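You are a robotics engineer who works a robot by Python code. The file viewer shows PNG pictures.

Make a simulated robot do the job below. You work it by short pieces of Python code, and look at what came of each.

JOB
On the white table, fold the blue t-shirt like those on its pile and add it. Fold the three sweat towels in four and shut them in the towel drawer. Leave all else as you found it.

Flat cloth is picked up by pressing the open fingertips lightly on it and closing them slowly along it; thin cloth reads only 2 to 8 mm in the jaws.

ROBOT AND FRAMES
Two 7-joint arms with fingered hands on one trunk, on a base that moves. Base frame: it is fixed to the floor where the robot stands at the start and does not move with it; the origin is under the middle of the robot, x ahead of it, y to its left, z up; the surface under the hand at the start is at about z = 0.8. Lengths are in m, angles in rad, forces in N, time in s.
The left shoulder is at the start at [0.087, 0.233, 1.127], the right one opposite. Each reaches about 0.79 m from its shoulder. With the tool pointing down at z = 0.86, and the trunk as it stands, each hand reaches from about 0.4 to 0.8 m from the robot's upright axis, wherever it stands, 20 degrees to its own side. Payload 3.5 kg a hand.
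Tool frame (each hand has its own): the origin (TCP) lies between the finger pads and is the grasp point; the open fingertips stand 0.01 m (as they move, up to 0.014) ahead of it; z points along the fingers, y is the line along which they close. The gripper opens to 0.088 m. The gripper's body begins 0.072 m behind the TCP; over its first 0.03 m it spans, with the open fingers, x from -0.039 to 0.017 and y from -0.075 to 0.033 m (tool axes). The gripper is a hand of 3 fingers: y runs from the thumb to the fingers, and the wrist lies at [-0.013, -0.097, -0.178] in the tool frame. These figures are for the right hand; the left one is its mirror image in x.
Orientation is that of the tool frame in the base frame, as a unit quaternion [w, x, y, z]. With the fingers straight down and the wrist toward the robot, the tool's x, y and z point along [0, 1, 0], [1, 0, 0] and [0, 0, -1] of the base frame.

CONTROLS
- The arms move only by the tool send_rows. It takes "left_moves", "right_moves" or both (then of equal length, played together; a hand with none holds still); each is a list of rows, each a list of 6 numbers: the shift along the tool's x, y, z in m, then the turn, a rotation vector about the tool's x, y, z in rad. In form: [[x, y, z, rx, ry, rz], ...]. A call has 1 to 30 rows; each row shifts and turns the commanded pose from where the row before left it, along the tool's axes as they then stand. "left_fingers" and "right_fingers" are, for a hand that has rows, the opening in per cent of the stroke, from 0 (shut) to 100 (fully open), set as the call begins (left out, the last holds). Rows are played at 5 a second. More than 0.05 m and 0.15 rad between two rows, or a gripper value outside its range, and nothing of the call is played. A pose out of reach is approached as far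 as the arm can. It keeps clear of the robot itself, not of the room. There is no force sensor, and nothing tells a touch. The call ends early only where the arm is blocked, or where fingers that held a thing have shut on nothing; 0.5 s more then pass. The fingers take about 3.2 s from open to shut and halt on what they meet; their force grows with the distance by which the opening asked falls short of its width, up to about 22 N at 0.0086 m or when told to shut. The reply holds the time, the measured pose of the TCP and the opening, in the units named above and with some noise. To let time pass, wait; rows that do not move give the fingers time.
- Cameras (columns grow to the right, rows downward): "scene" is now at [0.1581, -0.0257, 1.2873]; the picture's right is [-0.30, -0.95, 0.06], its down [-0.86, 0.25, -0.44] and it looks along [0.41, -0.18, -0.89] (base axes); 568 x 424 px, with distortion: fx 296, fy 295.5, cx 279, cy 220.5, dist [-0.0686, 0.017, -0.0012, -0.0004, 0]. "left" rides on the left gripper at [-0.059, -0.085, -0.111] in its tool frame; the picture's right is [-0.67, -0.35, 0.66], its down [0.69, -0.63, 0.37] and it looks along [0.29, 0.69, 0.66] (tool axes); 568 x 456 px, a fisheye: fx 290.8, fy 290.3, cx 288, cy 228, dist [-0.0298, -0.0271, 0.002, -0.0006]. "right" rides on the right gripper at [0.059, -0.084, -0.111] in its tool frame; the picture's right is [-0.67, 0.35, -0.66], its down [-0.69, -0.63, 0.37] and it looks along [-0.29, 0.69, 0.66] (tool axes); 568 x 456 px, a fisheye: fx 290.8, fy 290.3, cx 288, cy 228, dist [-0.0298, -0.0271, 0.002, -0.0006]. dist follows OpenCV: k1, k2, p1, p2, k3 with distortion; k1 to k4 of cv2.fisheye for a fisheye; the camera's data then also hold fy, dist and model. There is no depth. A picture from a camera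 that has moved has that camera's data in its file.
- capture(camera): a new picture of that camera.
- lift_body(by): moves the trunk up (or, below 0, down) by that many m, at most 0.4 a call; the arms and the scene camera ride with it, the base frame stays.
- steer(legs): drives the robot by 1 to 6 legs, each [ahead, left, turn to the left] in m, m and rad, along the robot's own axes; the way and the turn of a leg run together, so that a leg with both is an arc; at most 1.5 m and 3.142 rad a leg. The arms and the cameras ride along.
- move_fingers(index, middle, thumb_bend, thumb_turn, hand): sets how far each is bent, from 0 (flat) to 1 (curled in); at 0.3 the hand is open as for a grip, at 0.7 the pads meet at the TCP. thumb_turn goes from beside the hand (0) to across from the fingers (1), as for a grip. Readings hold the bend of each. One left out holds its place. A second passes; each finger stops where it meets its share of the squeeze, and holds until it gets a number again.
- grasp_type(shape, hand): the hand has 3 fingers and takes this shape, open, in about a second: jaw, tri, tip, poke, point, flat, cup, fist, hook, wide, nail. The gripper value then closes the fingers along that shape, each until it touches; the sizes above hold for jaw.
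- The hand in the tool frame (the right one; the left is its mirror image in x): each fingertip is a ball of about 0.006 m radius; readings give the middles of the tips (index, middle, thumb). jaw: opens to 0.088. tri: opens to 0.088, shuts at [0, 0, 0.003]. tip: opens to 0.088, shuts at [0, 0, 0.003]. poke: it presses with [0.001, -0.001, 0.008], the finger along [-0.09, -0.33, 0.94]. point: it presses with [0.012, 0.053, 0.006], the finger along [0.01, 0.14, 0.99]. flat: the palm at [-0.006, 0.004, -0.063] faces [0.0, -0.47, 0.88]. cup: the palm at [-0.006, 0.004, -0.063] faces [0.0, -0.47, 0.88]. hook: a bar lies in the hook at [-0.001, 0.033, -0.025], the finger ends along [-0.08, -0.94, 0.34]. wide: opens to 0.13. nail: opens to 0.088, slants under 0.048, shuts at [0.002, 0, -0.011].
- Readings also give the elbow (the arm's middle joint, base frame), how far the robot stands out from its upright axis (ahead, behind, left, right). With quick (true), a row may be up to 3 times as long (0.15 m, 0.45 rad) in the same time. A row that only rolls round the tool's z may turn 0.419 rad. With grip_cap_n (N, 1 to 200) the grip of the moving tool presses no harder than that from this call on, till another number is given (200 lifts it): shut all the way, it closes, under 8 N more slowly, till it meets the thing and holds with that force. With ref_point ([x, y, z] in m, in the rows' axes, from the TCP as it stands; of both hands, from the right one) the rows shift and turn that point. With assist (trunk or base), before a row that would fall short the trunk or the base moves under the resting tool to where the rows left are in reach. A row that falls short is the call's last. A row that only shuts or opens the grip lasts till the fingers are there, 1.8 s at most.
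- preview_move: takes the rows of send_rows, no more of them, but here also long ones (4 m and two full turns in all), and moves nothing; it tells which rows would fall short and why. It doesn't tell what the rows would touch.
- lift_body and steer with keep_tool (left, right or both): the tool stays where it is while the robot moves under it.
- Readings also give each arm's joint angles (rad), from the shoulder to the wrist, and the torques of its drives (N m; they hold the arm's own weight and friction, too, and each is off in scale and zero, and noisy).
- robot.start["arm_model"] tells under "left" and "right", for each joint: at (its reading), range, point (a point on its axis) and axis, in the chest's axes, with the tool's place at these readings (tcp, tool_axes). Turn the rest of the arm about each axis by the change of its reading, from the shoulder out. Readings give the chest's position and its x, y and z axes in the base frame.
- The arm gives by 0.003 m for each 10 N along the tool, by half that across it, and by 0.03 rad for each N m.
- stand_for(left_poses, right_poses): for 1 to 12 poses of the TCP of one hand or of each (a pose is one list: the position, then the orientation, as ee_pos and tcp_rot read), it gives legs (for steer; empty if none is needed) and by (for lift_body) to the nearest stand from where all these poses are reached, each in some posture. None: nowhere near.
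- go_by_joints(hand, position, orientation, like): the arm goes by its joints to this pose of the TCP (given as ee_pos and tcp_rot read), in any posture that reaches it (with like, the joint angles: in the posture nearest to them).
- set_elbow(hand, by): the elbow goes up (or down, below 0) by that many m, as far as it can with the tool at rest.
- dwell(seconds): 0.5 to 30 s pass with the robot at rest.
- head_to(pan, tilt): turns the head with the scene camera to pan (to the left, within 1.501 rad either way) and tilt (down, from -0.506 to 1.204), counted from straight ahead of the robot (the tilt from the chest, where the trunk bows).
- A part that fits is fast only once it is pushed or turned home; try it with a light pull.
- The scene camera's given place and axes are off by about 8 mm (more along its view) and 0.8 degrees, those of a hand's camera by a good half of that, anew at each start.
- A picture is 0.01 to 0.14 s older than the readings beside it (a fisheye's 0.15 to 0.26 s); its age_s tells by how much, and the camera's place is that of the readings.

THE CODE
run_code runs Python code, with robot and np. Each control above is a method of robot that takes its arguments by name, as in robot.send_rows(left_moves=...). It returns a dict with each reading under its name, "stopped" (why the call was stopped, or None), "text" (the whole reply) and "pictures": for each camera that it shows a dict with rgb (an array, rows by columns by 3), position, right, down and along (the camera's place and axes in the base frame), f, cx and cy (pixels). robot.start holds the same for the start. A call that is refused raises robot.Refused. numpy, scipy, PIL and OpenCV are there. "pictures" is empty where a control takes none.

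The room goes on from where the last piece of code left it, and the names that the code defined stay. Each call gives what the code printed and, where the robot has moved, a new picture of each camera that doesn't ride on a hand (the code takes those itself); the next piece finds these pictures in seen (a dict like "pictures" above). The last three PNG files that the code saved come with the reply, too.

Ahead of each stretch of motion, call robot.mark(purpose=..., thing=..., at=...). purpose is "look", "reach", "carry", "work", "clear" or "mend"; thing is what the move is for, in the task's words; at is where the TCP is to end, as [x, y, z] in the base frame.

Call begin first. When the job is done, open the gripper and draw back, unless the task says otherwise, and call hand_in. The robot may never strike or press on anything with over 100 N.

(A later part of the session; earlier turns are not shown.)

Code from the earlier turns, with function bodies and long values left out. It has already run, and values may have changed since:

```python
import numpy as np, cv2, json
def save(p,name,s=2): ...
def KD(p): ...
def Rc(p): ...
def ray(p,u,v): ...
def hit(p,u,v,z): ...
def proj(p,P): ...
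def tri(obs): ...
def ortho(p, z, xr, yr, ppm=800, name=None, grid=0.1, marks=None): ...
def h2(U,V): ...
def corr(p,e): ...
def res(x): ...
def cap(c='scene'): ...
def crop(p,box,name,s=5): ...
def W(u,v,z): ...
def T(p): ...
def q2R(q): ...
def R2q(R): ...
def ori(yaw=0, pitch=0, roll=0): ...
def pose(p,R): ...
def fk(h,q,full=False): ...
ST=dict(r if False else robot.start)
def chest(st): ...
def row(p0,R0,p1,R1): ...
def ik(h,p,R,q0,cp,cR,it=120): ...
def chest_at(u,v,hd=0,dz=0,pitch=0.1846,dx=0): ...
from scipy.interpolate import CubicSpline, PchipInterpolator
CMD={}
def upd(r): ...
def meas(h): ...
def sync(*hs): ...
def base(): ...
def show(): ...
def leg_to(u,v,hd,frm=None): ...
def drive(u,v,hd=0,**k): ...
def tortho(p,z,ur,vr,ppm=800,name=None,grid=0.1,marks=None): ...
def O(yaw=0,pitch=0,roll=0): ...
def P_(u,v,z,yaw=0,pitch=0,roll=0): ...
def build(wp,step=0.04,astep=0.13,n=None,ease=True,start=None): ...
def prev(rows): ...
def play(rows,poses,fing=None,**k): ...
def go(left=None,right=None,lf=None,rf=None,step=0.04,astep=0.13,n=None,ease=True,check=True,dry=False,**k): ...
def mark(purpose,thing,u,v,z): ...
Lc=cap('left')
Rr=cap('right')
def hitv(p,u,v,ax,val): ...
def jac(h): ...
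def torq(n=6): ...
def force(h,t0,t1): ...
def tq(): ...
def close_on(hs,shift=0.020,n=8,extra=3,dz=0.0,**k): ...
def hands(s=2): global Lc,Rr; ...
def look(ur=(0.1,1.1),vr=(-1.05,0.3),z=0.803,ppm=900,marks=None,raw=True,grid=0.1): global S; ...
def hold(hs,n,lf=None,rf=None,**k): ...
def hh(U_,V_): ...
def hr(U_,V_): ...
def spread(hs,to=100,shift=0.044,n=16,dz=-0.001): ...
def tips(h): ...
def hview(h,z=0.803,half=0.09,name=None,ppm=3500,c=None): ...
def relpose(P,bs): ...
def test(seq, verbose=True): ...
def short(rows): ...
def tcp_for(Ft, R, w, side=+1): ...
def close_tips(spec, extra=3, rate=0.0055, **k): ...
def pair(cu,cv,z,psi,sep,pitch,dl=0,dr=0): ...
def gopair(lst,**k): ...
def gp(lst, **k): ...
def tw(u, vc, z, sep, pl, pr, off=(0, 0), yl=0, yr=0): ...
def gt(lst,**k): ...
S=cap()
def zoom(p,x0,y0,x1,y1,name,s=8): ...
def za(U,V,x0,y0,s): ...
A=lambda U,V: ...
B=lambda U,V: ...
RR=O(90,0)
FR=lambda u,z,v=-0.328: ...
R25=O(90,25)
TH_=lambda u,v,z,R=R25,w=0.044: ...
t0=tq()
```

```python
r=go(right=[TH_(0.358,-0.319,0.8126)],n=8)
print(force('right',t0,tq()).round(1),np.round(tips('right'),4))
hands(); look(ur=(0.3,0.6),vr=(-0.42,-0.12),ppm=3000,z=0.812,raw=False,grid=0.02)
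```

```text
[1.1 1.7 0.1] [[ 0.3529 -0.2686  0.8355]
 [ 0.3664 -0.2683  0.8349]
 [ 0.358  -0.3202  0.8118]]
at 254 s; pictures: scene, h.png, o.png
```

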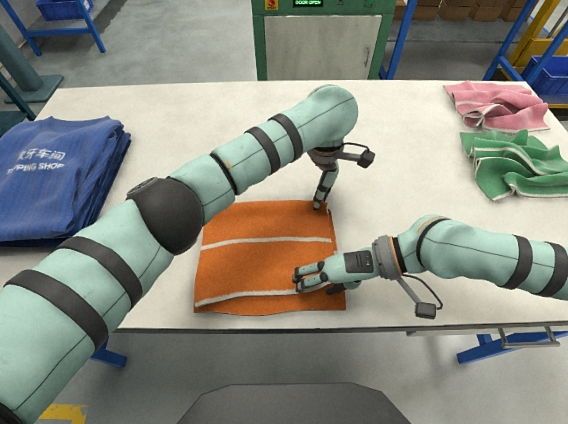

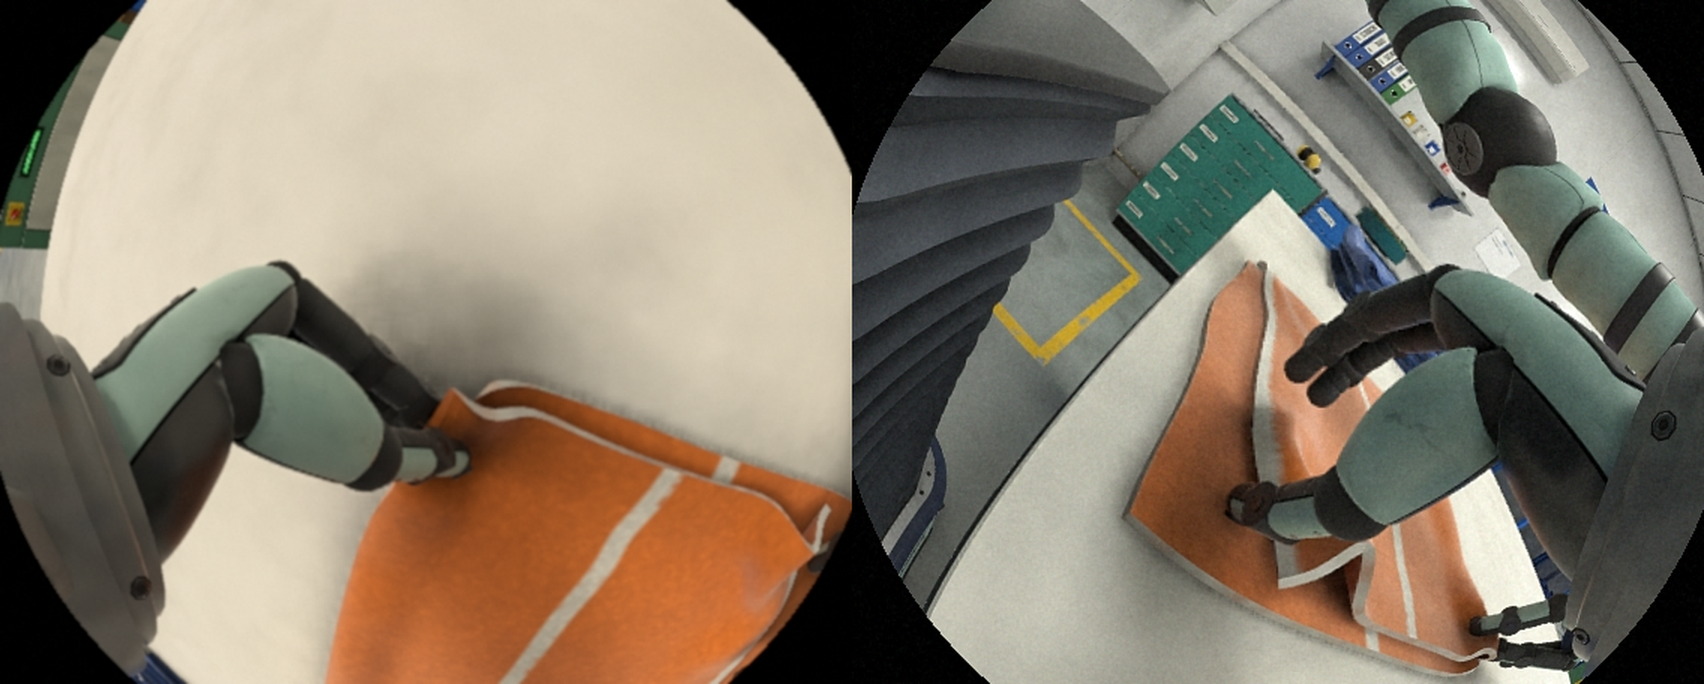

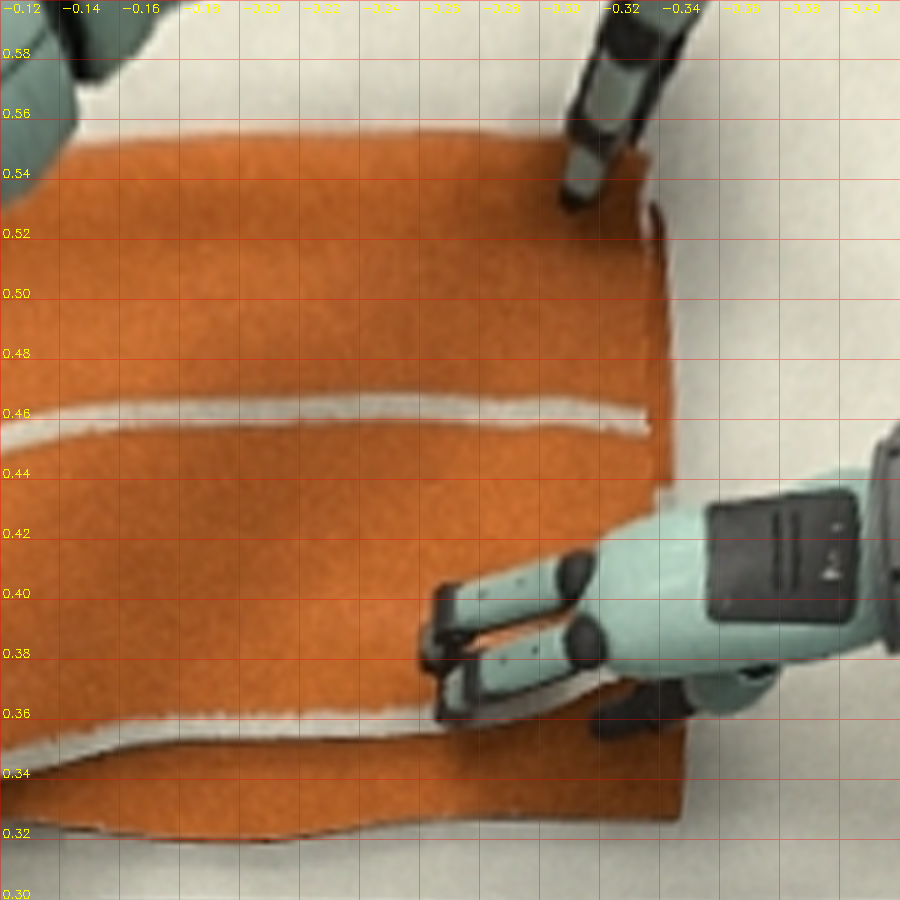

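```python
R30=O(90,30)
print(T(CMD['left'][0]))
mark('reach','orange towel',0.455,-0.335,0.828)
r=go(left=[P_(0.535,-0.309,0.835,-27,-34),P_(0.528,-0.300,0.862,-35,-30)],
     right=[TH_(0.362,-0.335,0.835),TH_(0.40,-0.375,0.845,R30,0.06),TH_(0.45,-0.372,0.815,R30,0.06)],rf=68,step=0.025)
show(); hands(); look(ur=(0.3,0.6),vr=(-0.42,-0.05),ppm=3000,z=0.808,raw=False,grid=0.02)
```

```text
[ 0.5434 -0.3173  0.815 ]
Traceback (most recent call last):
  File "code97", line 5, in <module>
    r=go(left=[P_(0.535,-0.309,0.835,-27,-34),P_(0.528,-0.300,0.862,-35,-30)],
  File "code10", line 53, in go
    rows,poses=build(wp,step,astep,n,ease)
               ~~~~~^^^^^^^^^^^^^^^^^^^^^^
  File "code10", line 13, in build
    f[h]=(PchipInterpolator(s_,ps),Slerp(s_,Rot.from_matrix([a[1] for a in seq[h]])))
          ~~~~~~~~~~~~~~~~~^^^^^^^
ValueError: The length of `y` along `axis`=0 doesn't match the length of `x`
at 254 s; pictures: none, as the robot has not moved
```

```python
r=go(left=[P_(0.543,-0.317,0.818,-25,-35),P_(0.539,-0.312,0.840,-28,-33),P_(0.532,-0.304,0.862,-35,-30)],
     right=[TH_(0.358,-0.335,0.835),TH_(0.40,-0.375,0.845,R30,0.06),TH_(0.45,-0.372,0.815,R30,0.06)],rf=68,step=0.025)
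show(); hands(); look(ur=(0.3,0.6),vr=(-0.42,-0.05),ppm=3000,z=0.808,raw=False,grid=0.02)
```

```text
t 256.4 base [ 0.019 -0.25 ] 0.004 chest [ 0.047 -0.251  1.117] pitch 0.182
  left [ 0.5311 -0.3032  0.8614] cmd [ 0.532 -0.304  0.862] w 0.0 z [-0.41  0.29 -0.86] y [ 0.7  -0.5  -0.51] elb [ 0.38 -0.06  1.02] q [ 1.38  0.17 -0.84  1.17  1.66 -2.09  1.16]
  right [ 0.4496 -0.342   0.8345] cmd [ 0.45   -0.3423  0.8356] w 0.0574 z [-0.01  0.5  -0.87] y [-0.    0.87  0.5 ] elb [ 0.25 -0.71  0.98] q [ 0.73  1.01 -0.8   1.84  2.39 -0.91 -1.01]
at 256 s; pictures: scene, h.png, o.png
```

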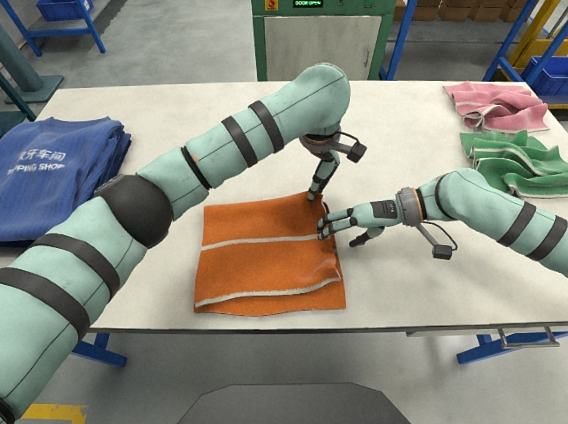

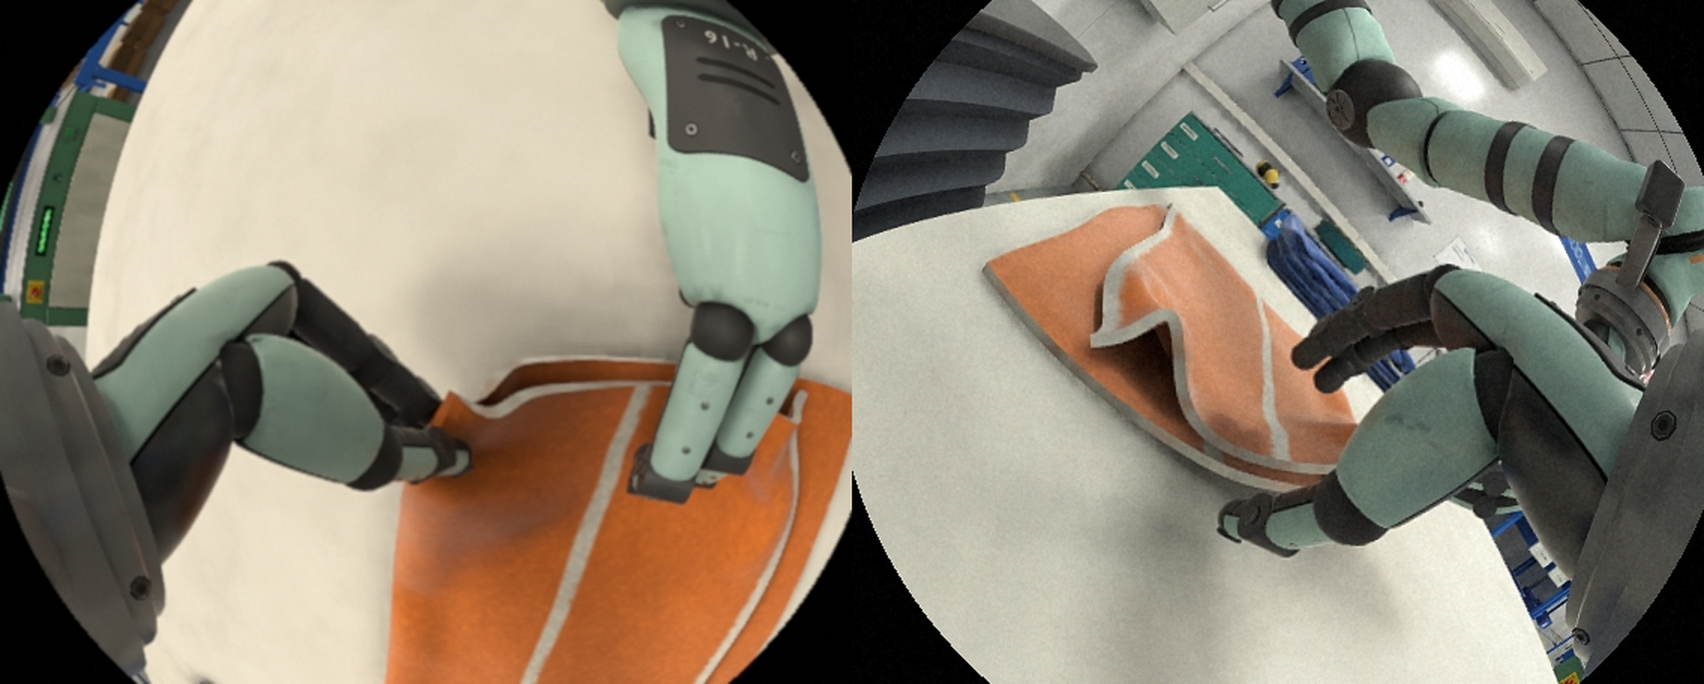

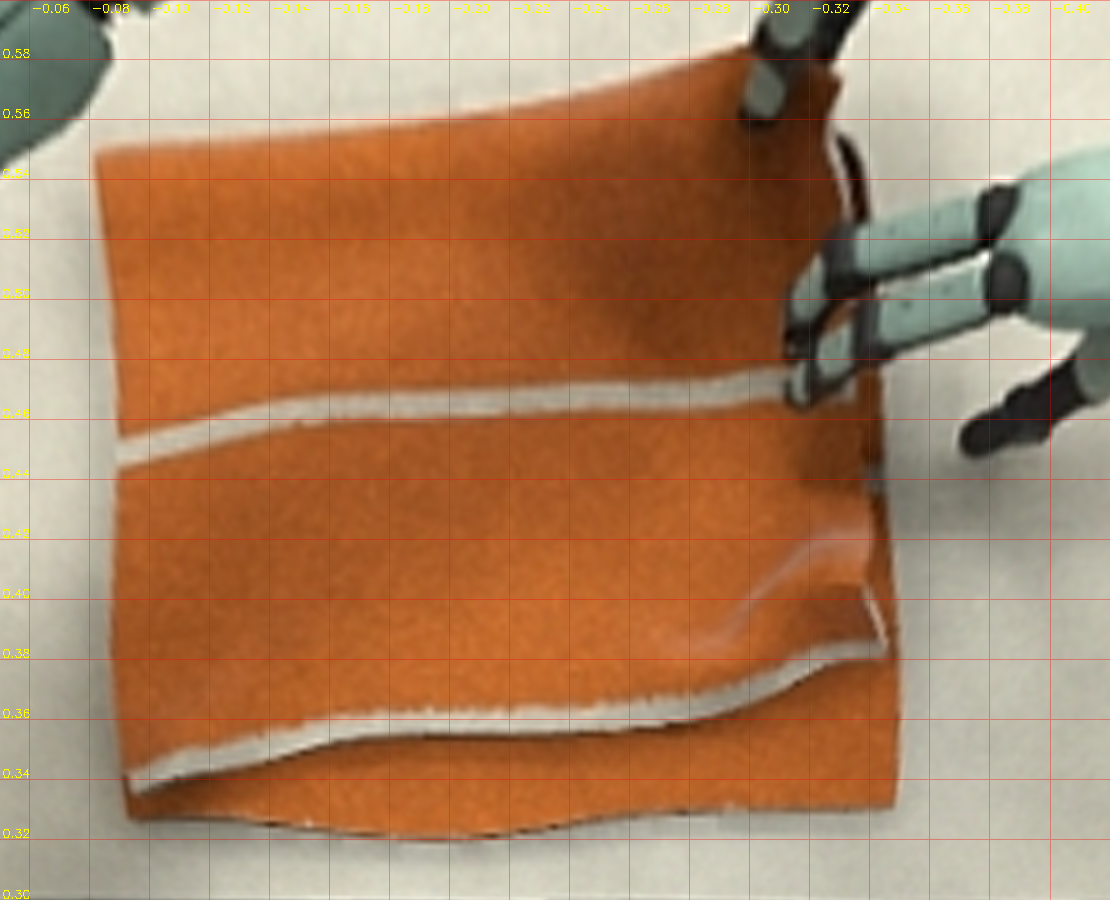

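```python
for n,a,b,c in [('corner',hr(1093,344),hh(803,392),None),('apex',hr(1168,313),hh(796,422),None),('stripeT',hr(1281,463),hh(640,384),None)]:
    X,e=tri([(Rr,*a),(Lc,*b)]); print(n,T(X).round(4),np.round(e,4))
for U,V in [(1180,380),(1200,425),(1240,452),(1320,468)]: print('top',np.round(hitv(Rr,*hr(U,V),1,-0.334),4))
for U,V in [(985,268),(1080,372),(1150,425),(1200,455),(1250,478),(1300,487)]: print('low',np.round(hitv(Rr,*hr(U,V),1,-0.343),4))
crop(Rr,(70,130,350,350),'a.png',4)
```

```text
corner [ 0.3813 -0.344   0.8103] [0.0037 0.0037]
apex [ 0.3932 -0.3317  0.8325] [0.0034 0.0034]
stripeT [ 0.4653 -0.3321  0.8181] [0.0021 0.0021]
top [ 0.4158 -0.334   0.8161]
top [ 0.4334 -0.334   0.8077]
top [ 0.4521 -0.334   0.8102]
top [ 0.4791 -0.334   0.8277]
low [ 0.3336 -0.343   0.7955]
low [ 0.3873 -0.343   0.795 ]
low [ 0.4186 -0.343   0.7989]
low [ 0.4394 -0.343   0.8032]
low [ 0.4591 -0.343   0.8094]
low [ 0.4751 -0.343   0.8201]
at 256 s; pictures: a.png
```

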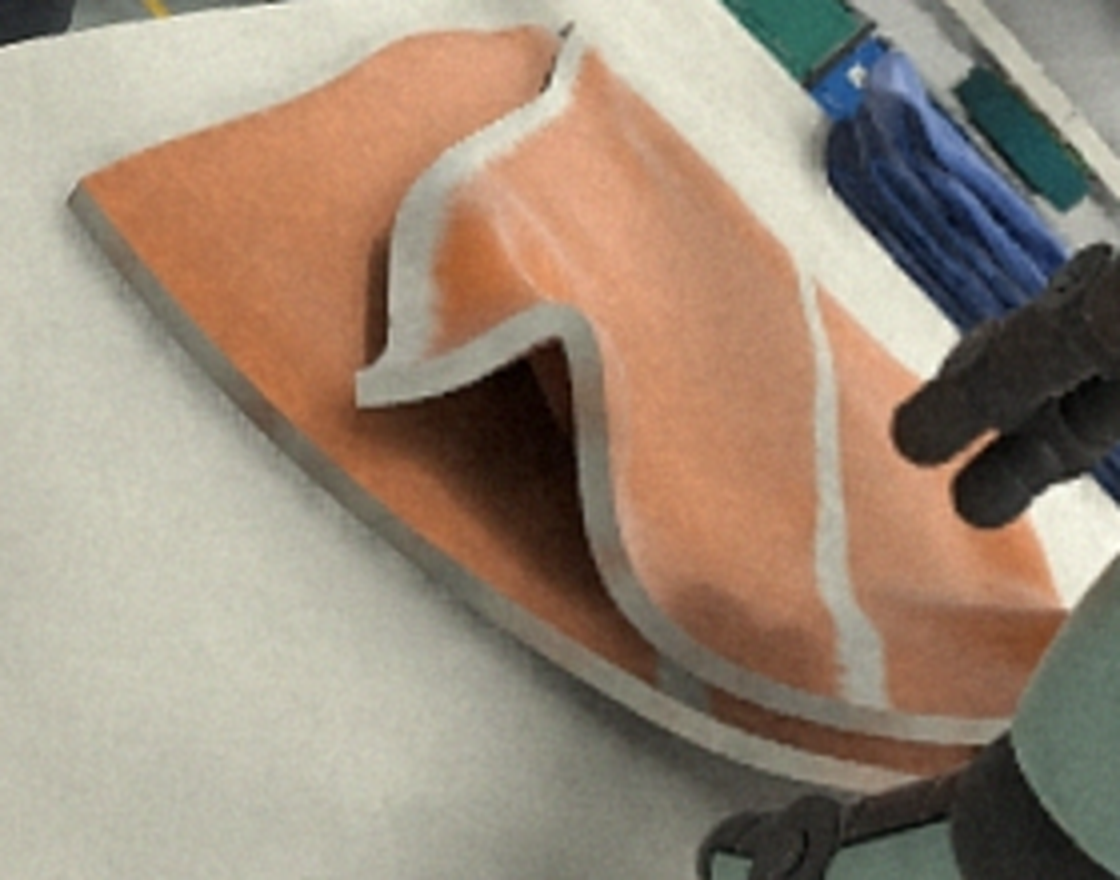

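```python
R75=O(78,30)
mark('mend','orange towel',0.34,-0.32,0.82)
r=go(right=[TH_(0.415,-0.366,0.815,O(84,30),0.058),TH_(0.403,-0.350,0.8135,R75,0.058),TH_(0.404,-0.324,0.8128,R75,0.058)],step=0.015)
hands(); crop(Rr,(150,230,400,430),'a.png',4); print(np.round(tips('right'),4))
```

```text
[[ 0.4121 -0.2621  0.8465]
 [ 0.4262 -0.266   0.8472]
 [ 0.4042 -0.3243  0.812 ]]
at 258 s; pictures: scene, h.png, a.png
```

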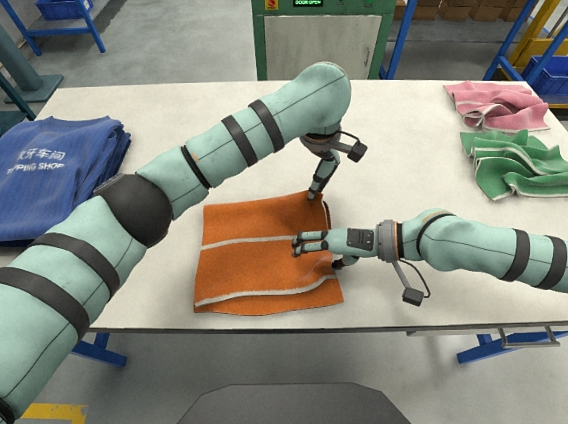

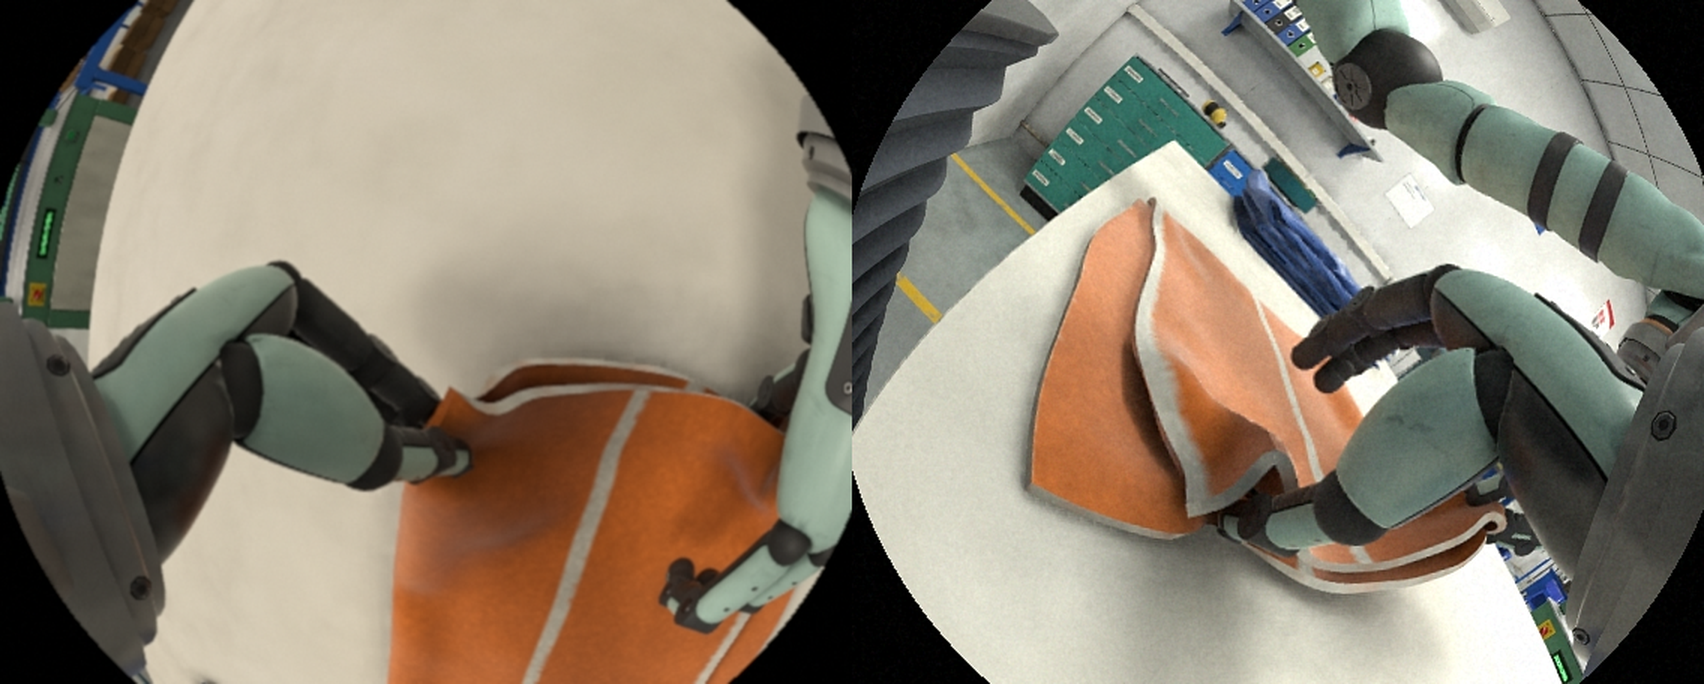

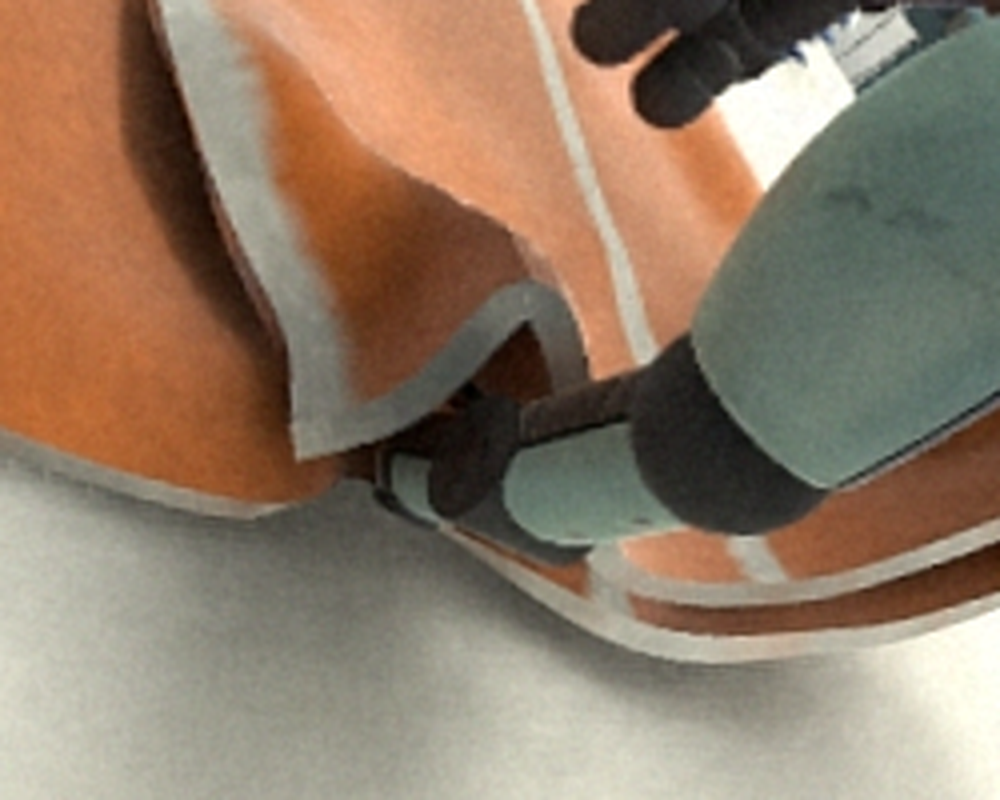

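```python
r=go(right=[TH_(0.403,-0.340,0.816,R75,0.058),TH_(0.402,-0.336,0.8225,R75,0.058),TH_(0.402,-0.320,0.8215,R75,0.058)],n=6)
hands(); crop(Rr,(150,230,400,430),'a.png',4); print(np.round(tips('right'),4))
```

```text
[[ 0.4097 -0.2584  0.8554]
 [ 0.4238 -0.2623  0.8561]
 [ 0.4017 -0.3206  0.8209]]
at 260 s; pictures: scene, h.png, a.png
```

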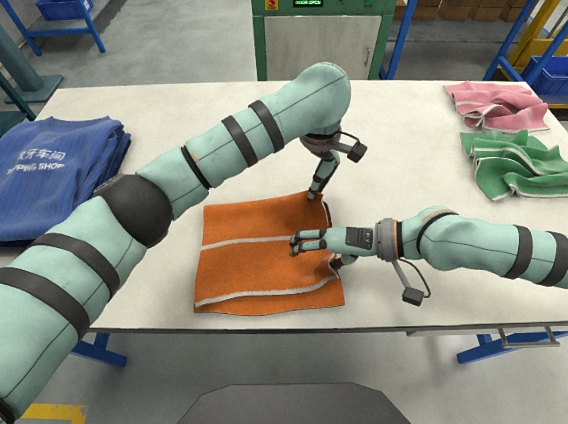

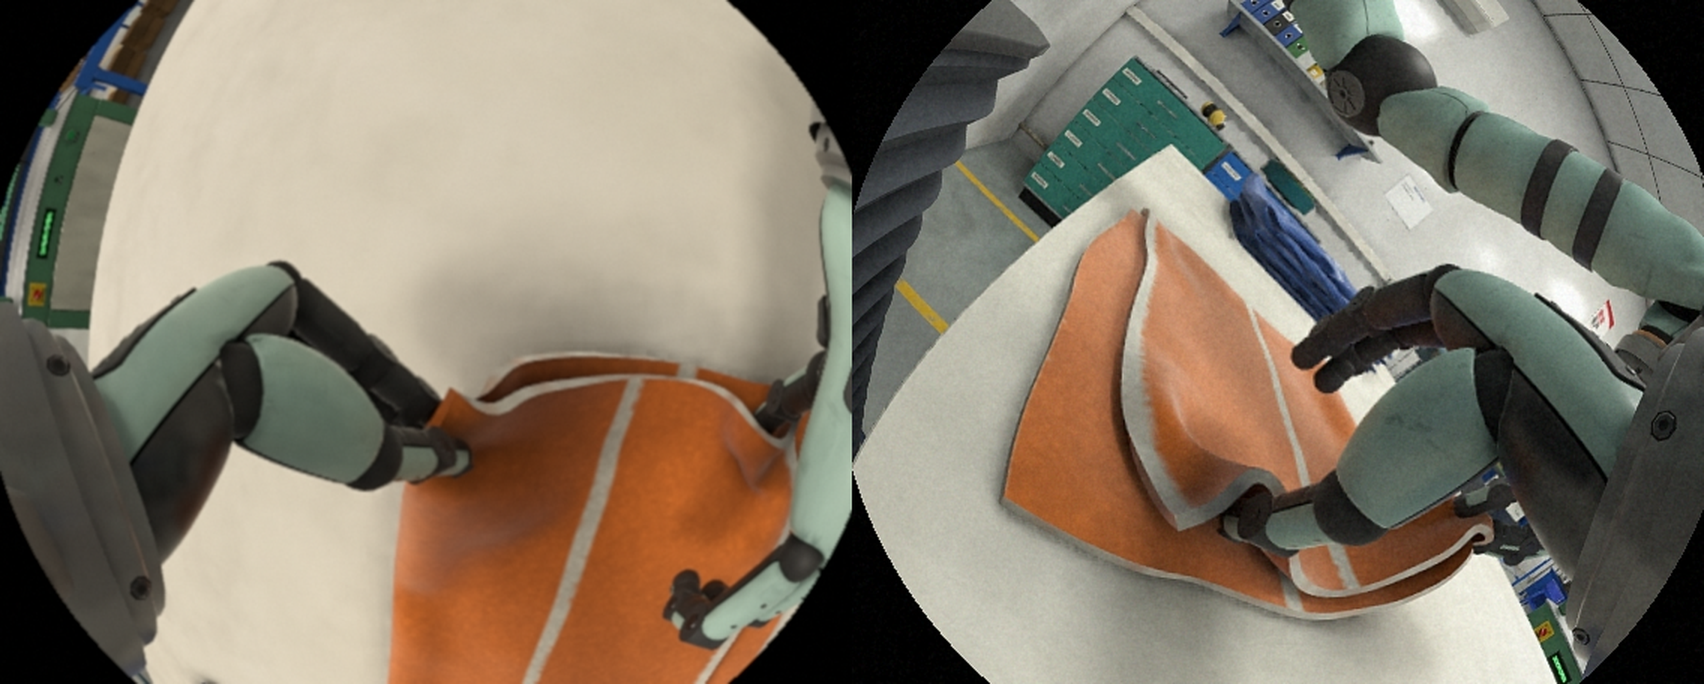

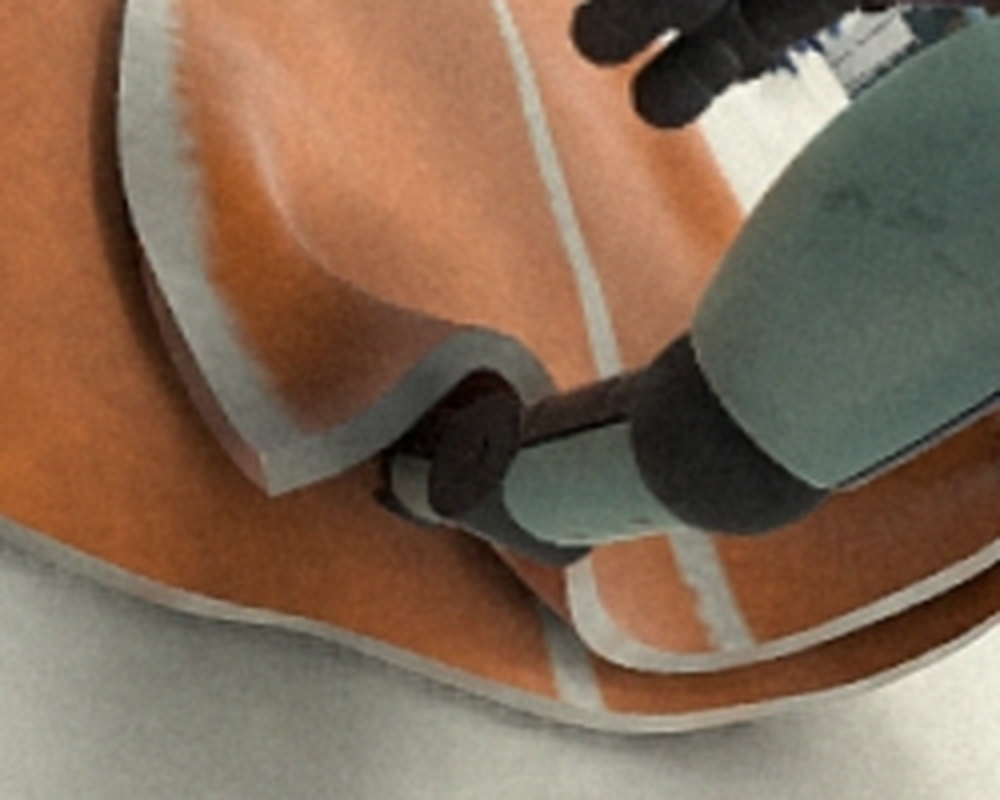

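```python
n=10; w0=0.058
pp=[TH_(0.402-0.002*min(1,(i+1)/4),-0.320+0.007*min(1,(i+1)/4),0.8215-0.005*min(1,(i+1)/3),R75,max(0.007,w0-0.0055*(i+1))) for i in range(n)]
rows={'right':[row(*a,*b) for a,b in zip([CMD['right']]+pp[:-1],pp)]}
r=play(rows,{'right':pp},{'right':8},grip_cap_n=12)
r=go(right=[TH_(0.366,-0.319,0.8165,R75,0.007)],n=8)
print(ST['right_gripper_width'],ST['right_fingertips'])
hands(); crop(Rr,(150,230,400,430),'a.png',4); look(ur=(0.3,0.6),vr=(-0.42,-0.05),ppm=3000,z=0.808,raw=False,grid=0.02)
```

```text
0.0053 [[0.0048, 0.0073, 0.0029], [-0.0088, 0.0075, 0.0031], [0.0008, -0.0101, 0.0025]]
at 264 s; pictures: scene, h.png, a.png, o.png
```

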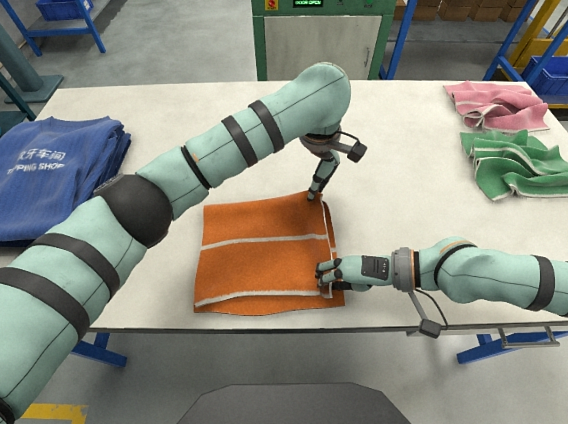

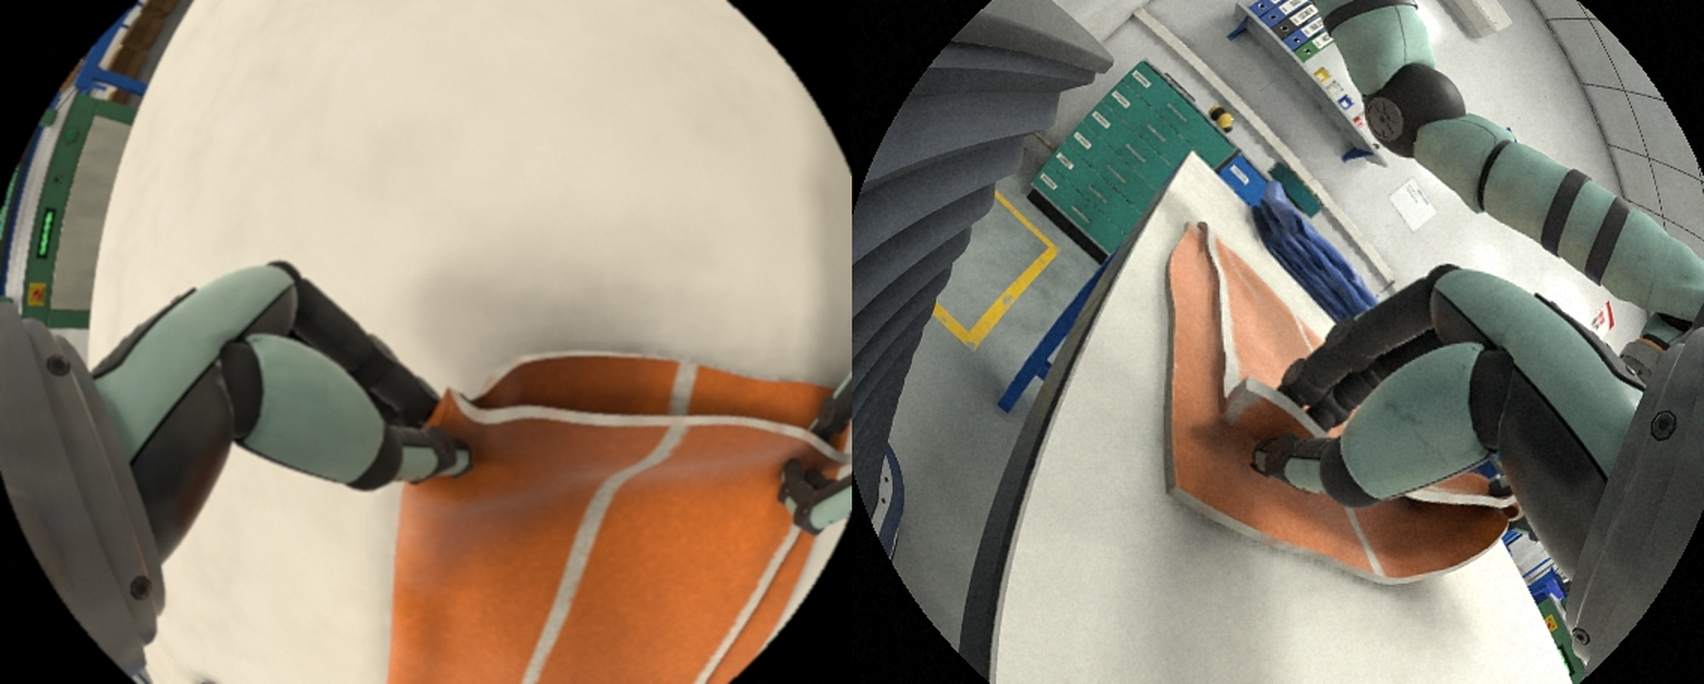

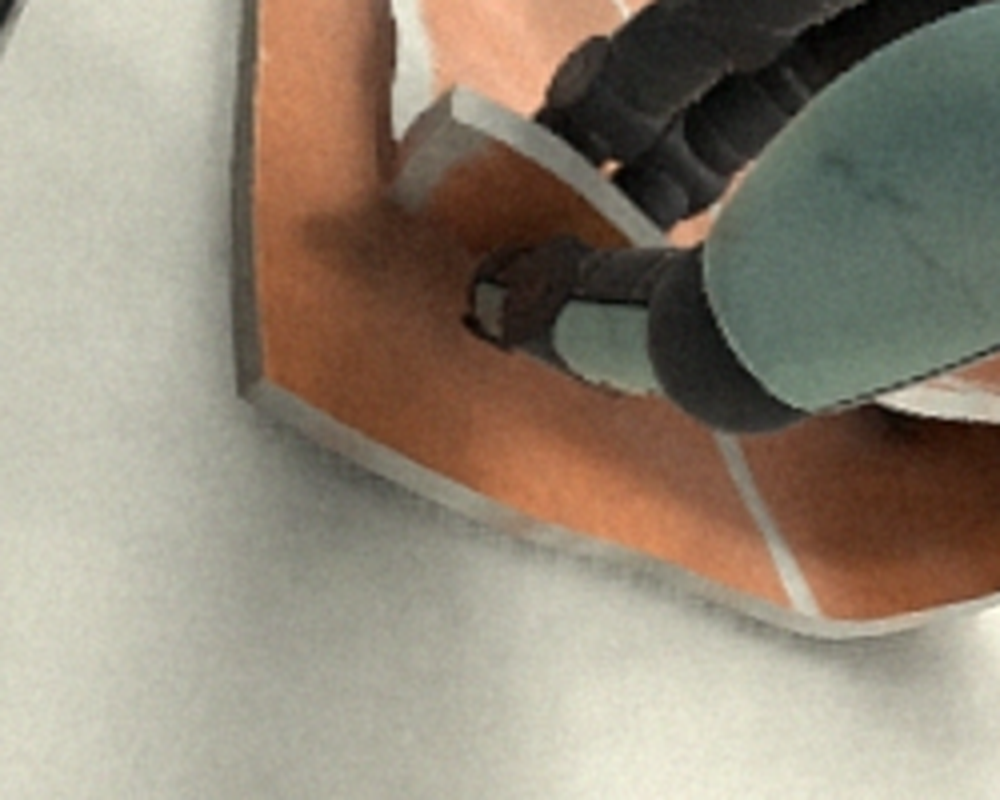

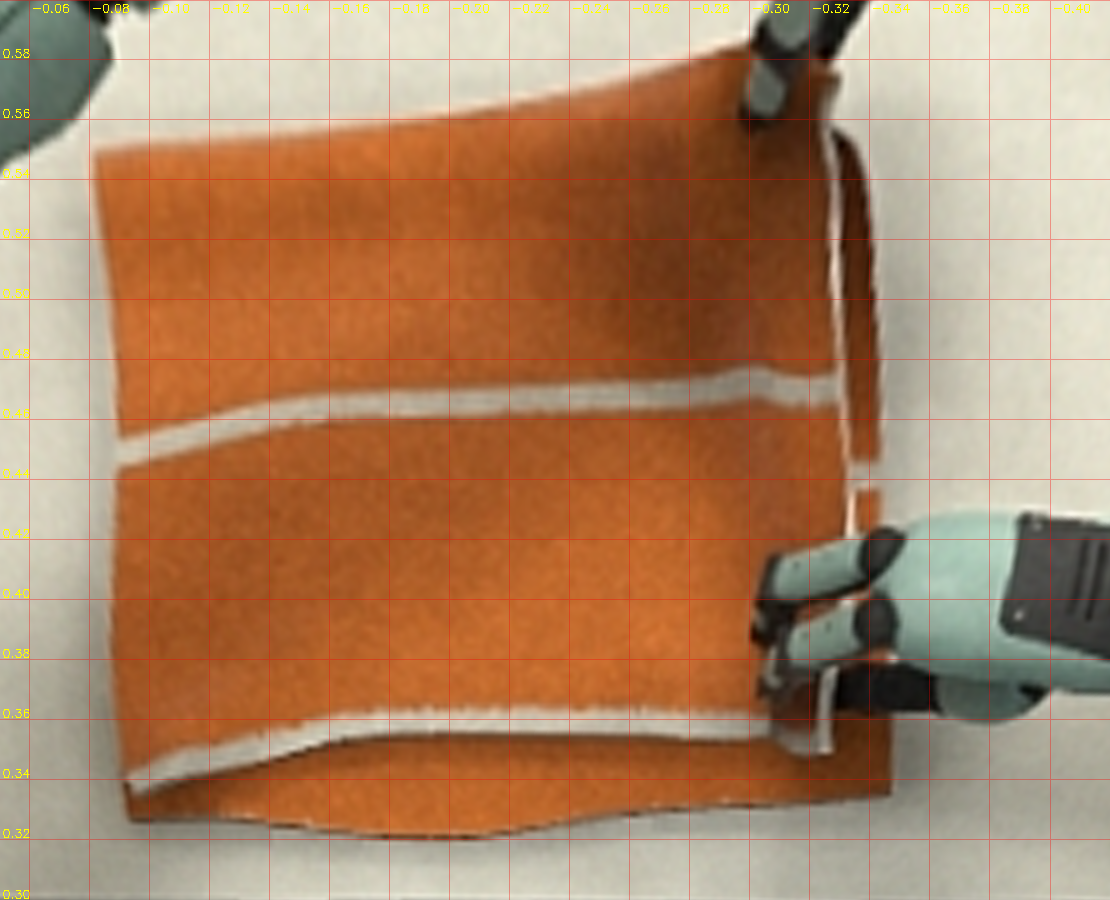

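```python
r=go(right=[TH_(0.366,-0.345,0.816,R75,0.007),TH_(0.368,-0.366,0.820,R75,0.007)],n=5)
mark('reach','orange towel',0.465,-0.32,0.832)
r=go(right=[TH_(0.372,-0.372,0.842,O(82,30),0.03),TH_(0.42,-0.372,0.842,R30,0.06),TH_(0.462,-0.366,0.828,R30,0.08),TH_(0.466,-0.364,0.809,R30,0.08)],
     left=[P_(0.532,-0.304,0.863,-35,-30),P_(0.530,-0.303,0.870,-37,-29),P_(0.528,-0.302,0.876,-39,-28),P_(0.527,-0.301,0.878,-40,-28)],rf=92,n=15)
hands(); crop(Rr,(70,150,400,430),'a.png',3); look(ur=(0.3,0.6),vr=(-0.42,-0.05),ppm=3000,z=0.808,raw=False,grid=0.02); print(np.round(tips('right'),4))
```

```text
[[ 0.4611 -0.2853  0.8534]
 [ 0.4754 -0.2841  0.8536]
 [ 0.4653 -0.3645  0.8074]]
at 269 s; pictures: scene, h.png, a.png, o.png
```

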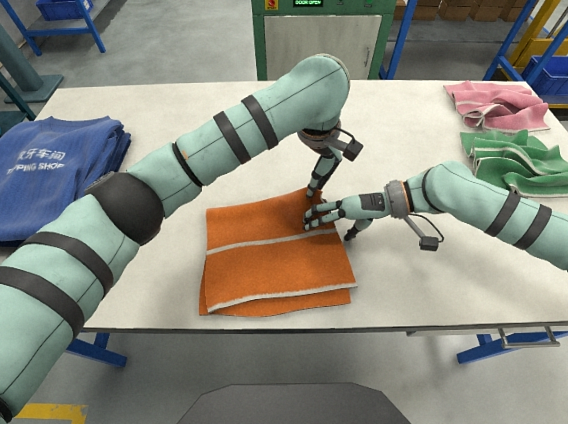

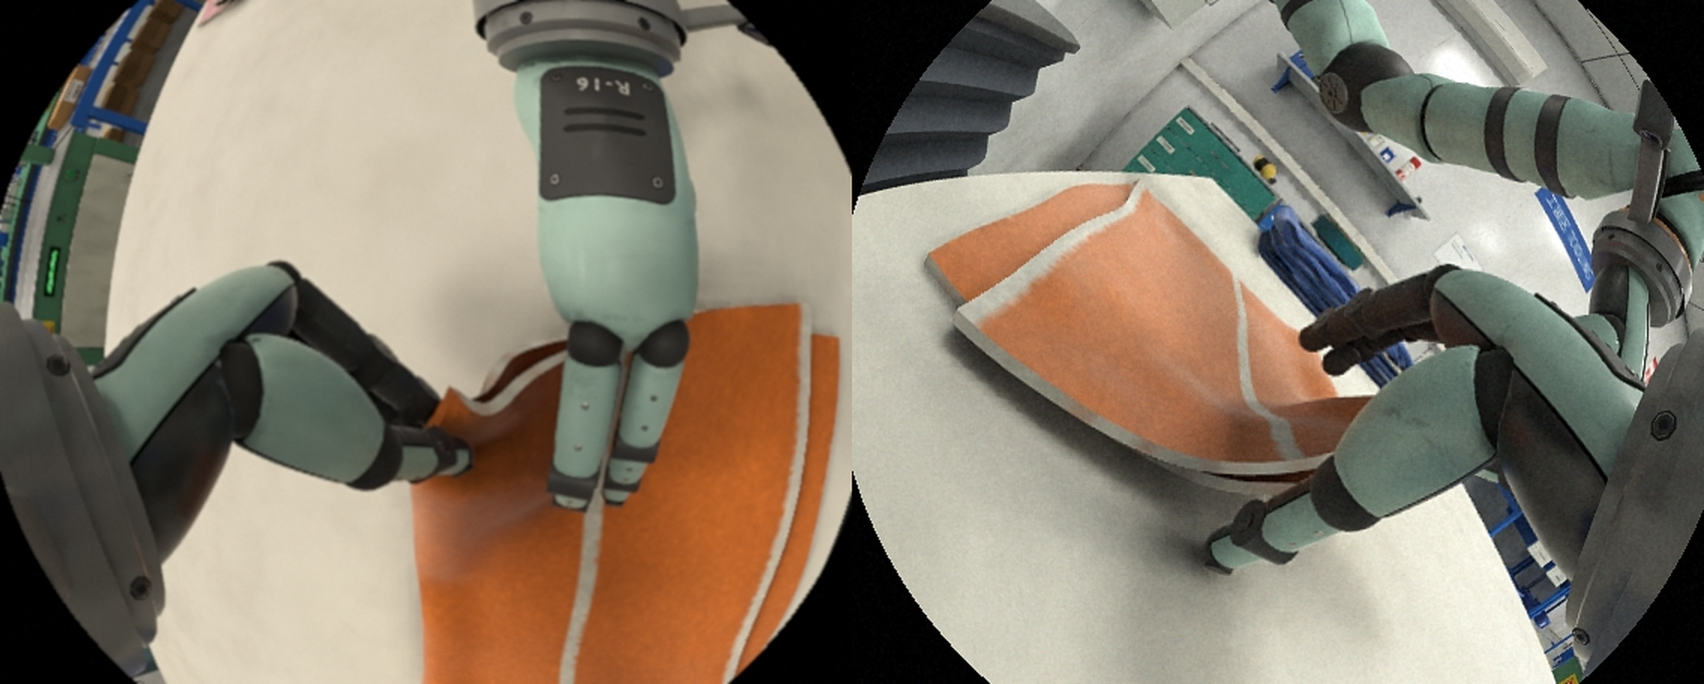

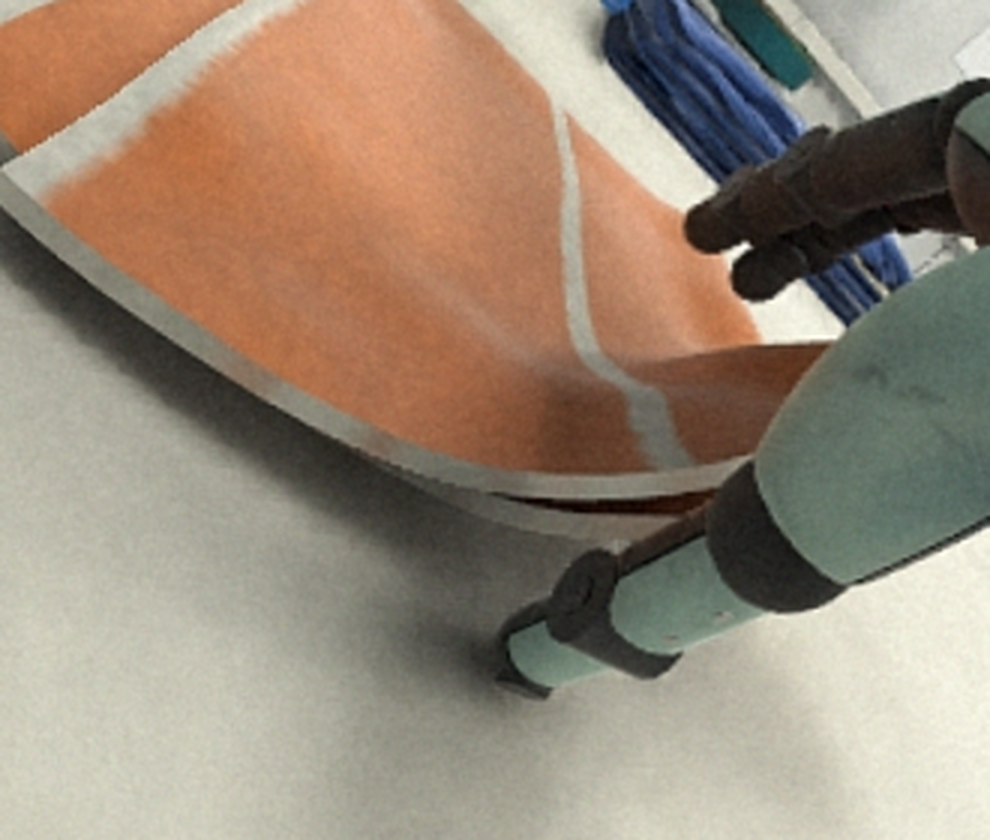

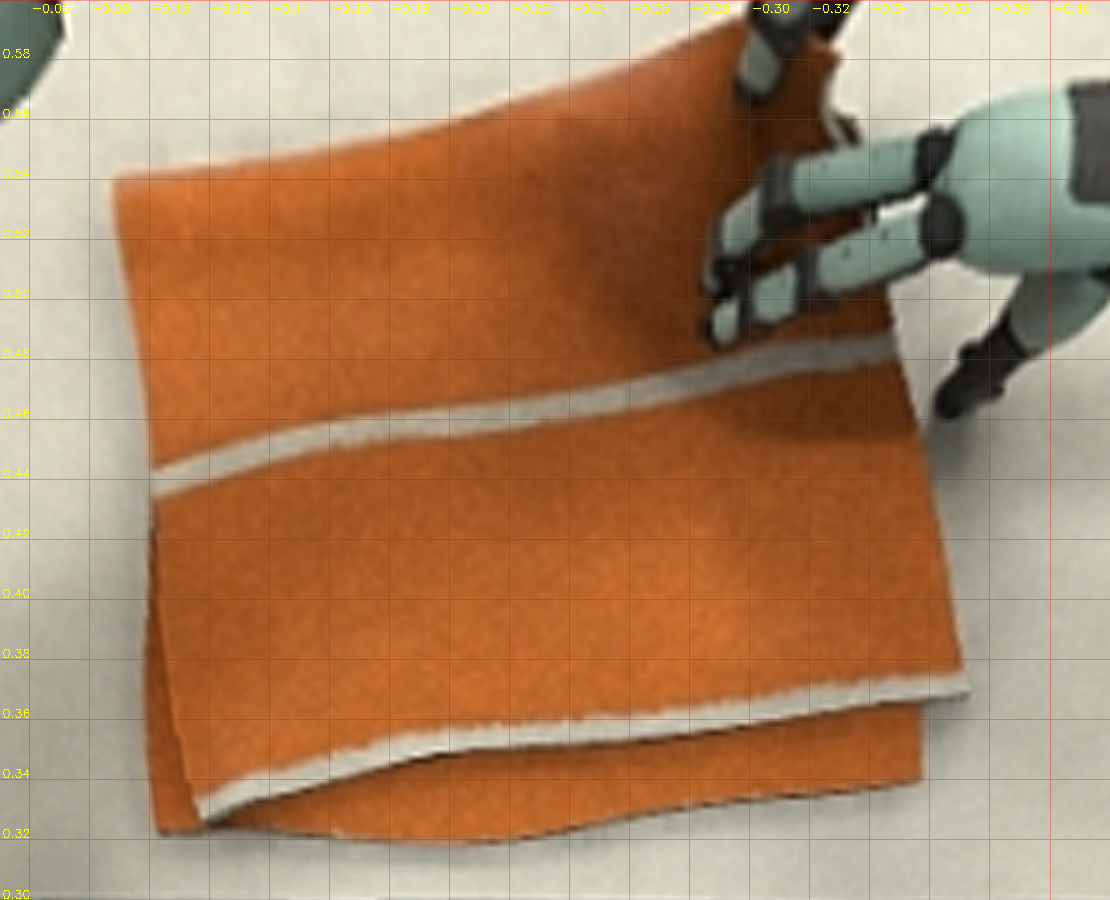

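```python
def slide(h,pts,R,w0,w1,n,side=-1,rate=0.0055,pct=None,**k):
    # that tip runs along pts while the opening goes from w0 to w1
    pts=np.array(pts,float); d=np.r_[0,np.cumsum(np.linalg.norm(np.diff(pts,axis=0),axis=1))]; d/=d[-1]
    f=PchipInterpolator(d,pts)
    pp=[tcp_for(f((i+1)/n),R,max(w1,w0-rate*(i+1)) if w1<w0 else min(w1,w0+rate*(i+1)),side) for i in range(n)]
    rows={h:[row(*a,*b) for a,b in zip([CMD[h]]+pp[:-1],pp)]}
    ok,t=prev(rows)
    if not ok: raise RuntimeError(t)
    return play(rows,{h:pp},{h:(pct if pct is not None else w1/0.088*100)},**k)
r=slide('right',[(0.466,-0.364,0.809),(0.468,-0.345,0.8082),(0.463,-0.322,0.8082)],R30,0.08,0.052,6)
hands(); crop(Rr,(70,150,400,430),'a.png',3); print(np.round(tips('right'),4))
```

```text
[[ 0.4579 -0.2662  0.8393]
 [ 0.4716 -0.2672  0.8396]
 [ 0.4622 -0.3223  0.8073]]
at 271 s; pictures: scene, h.png, a.png
```

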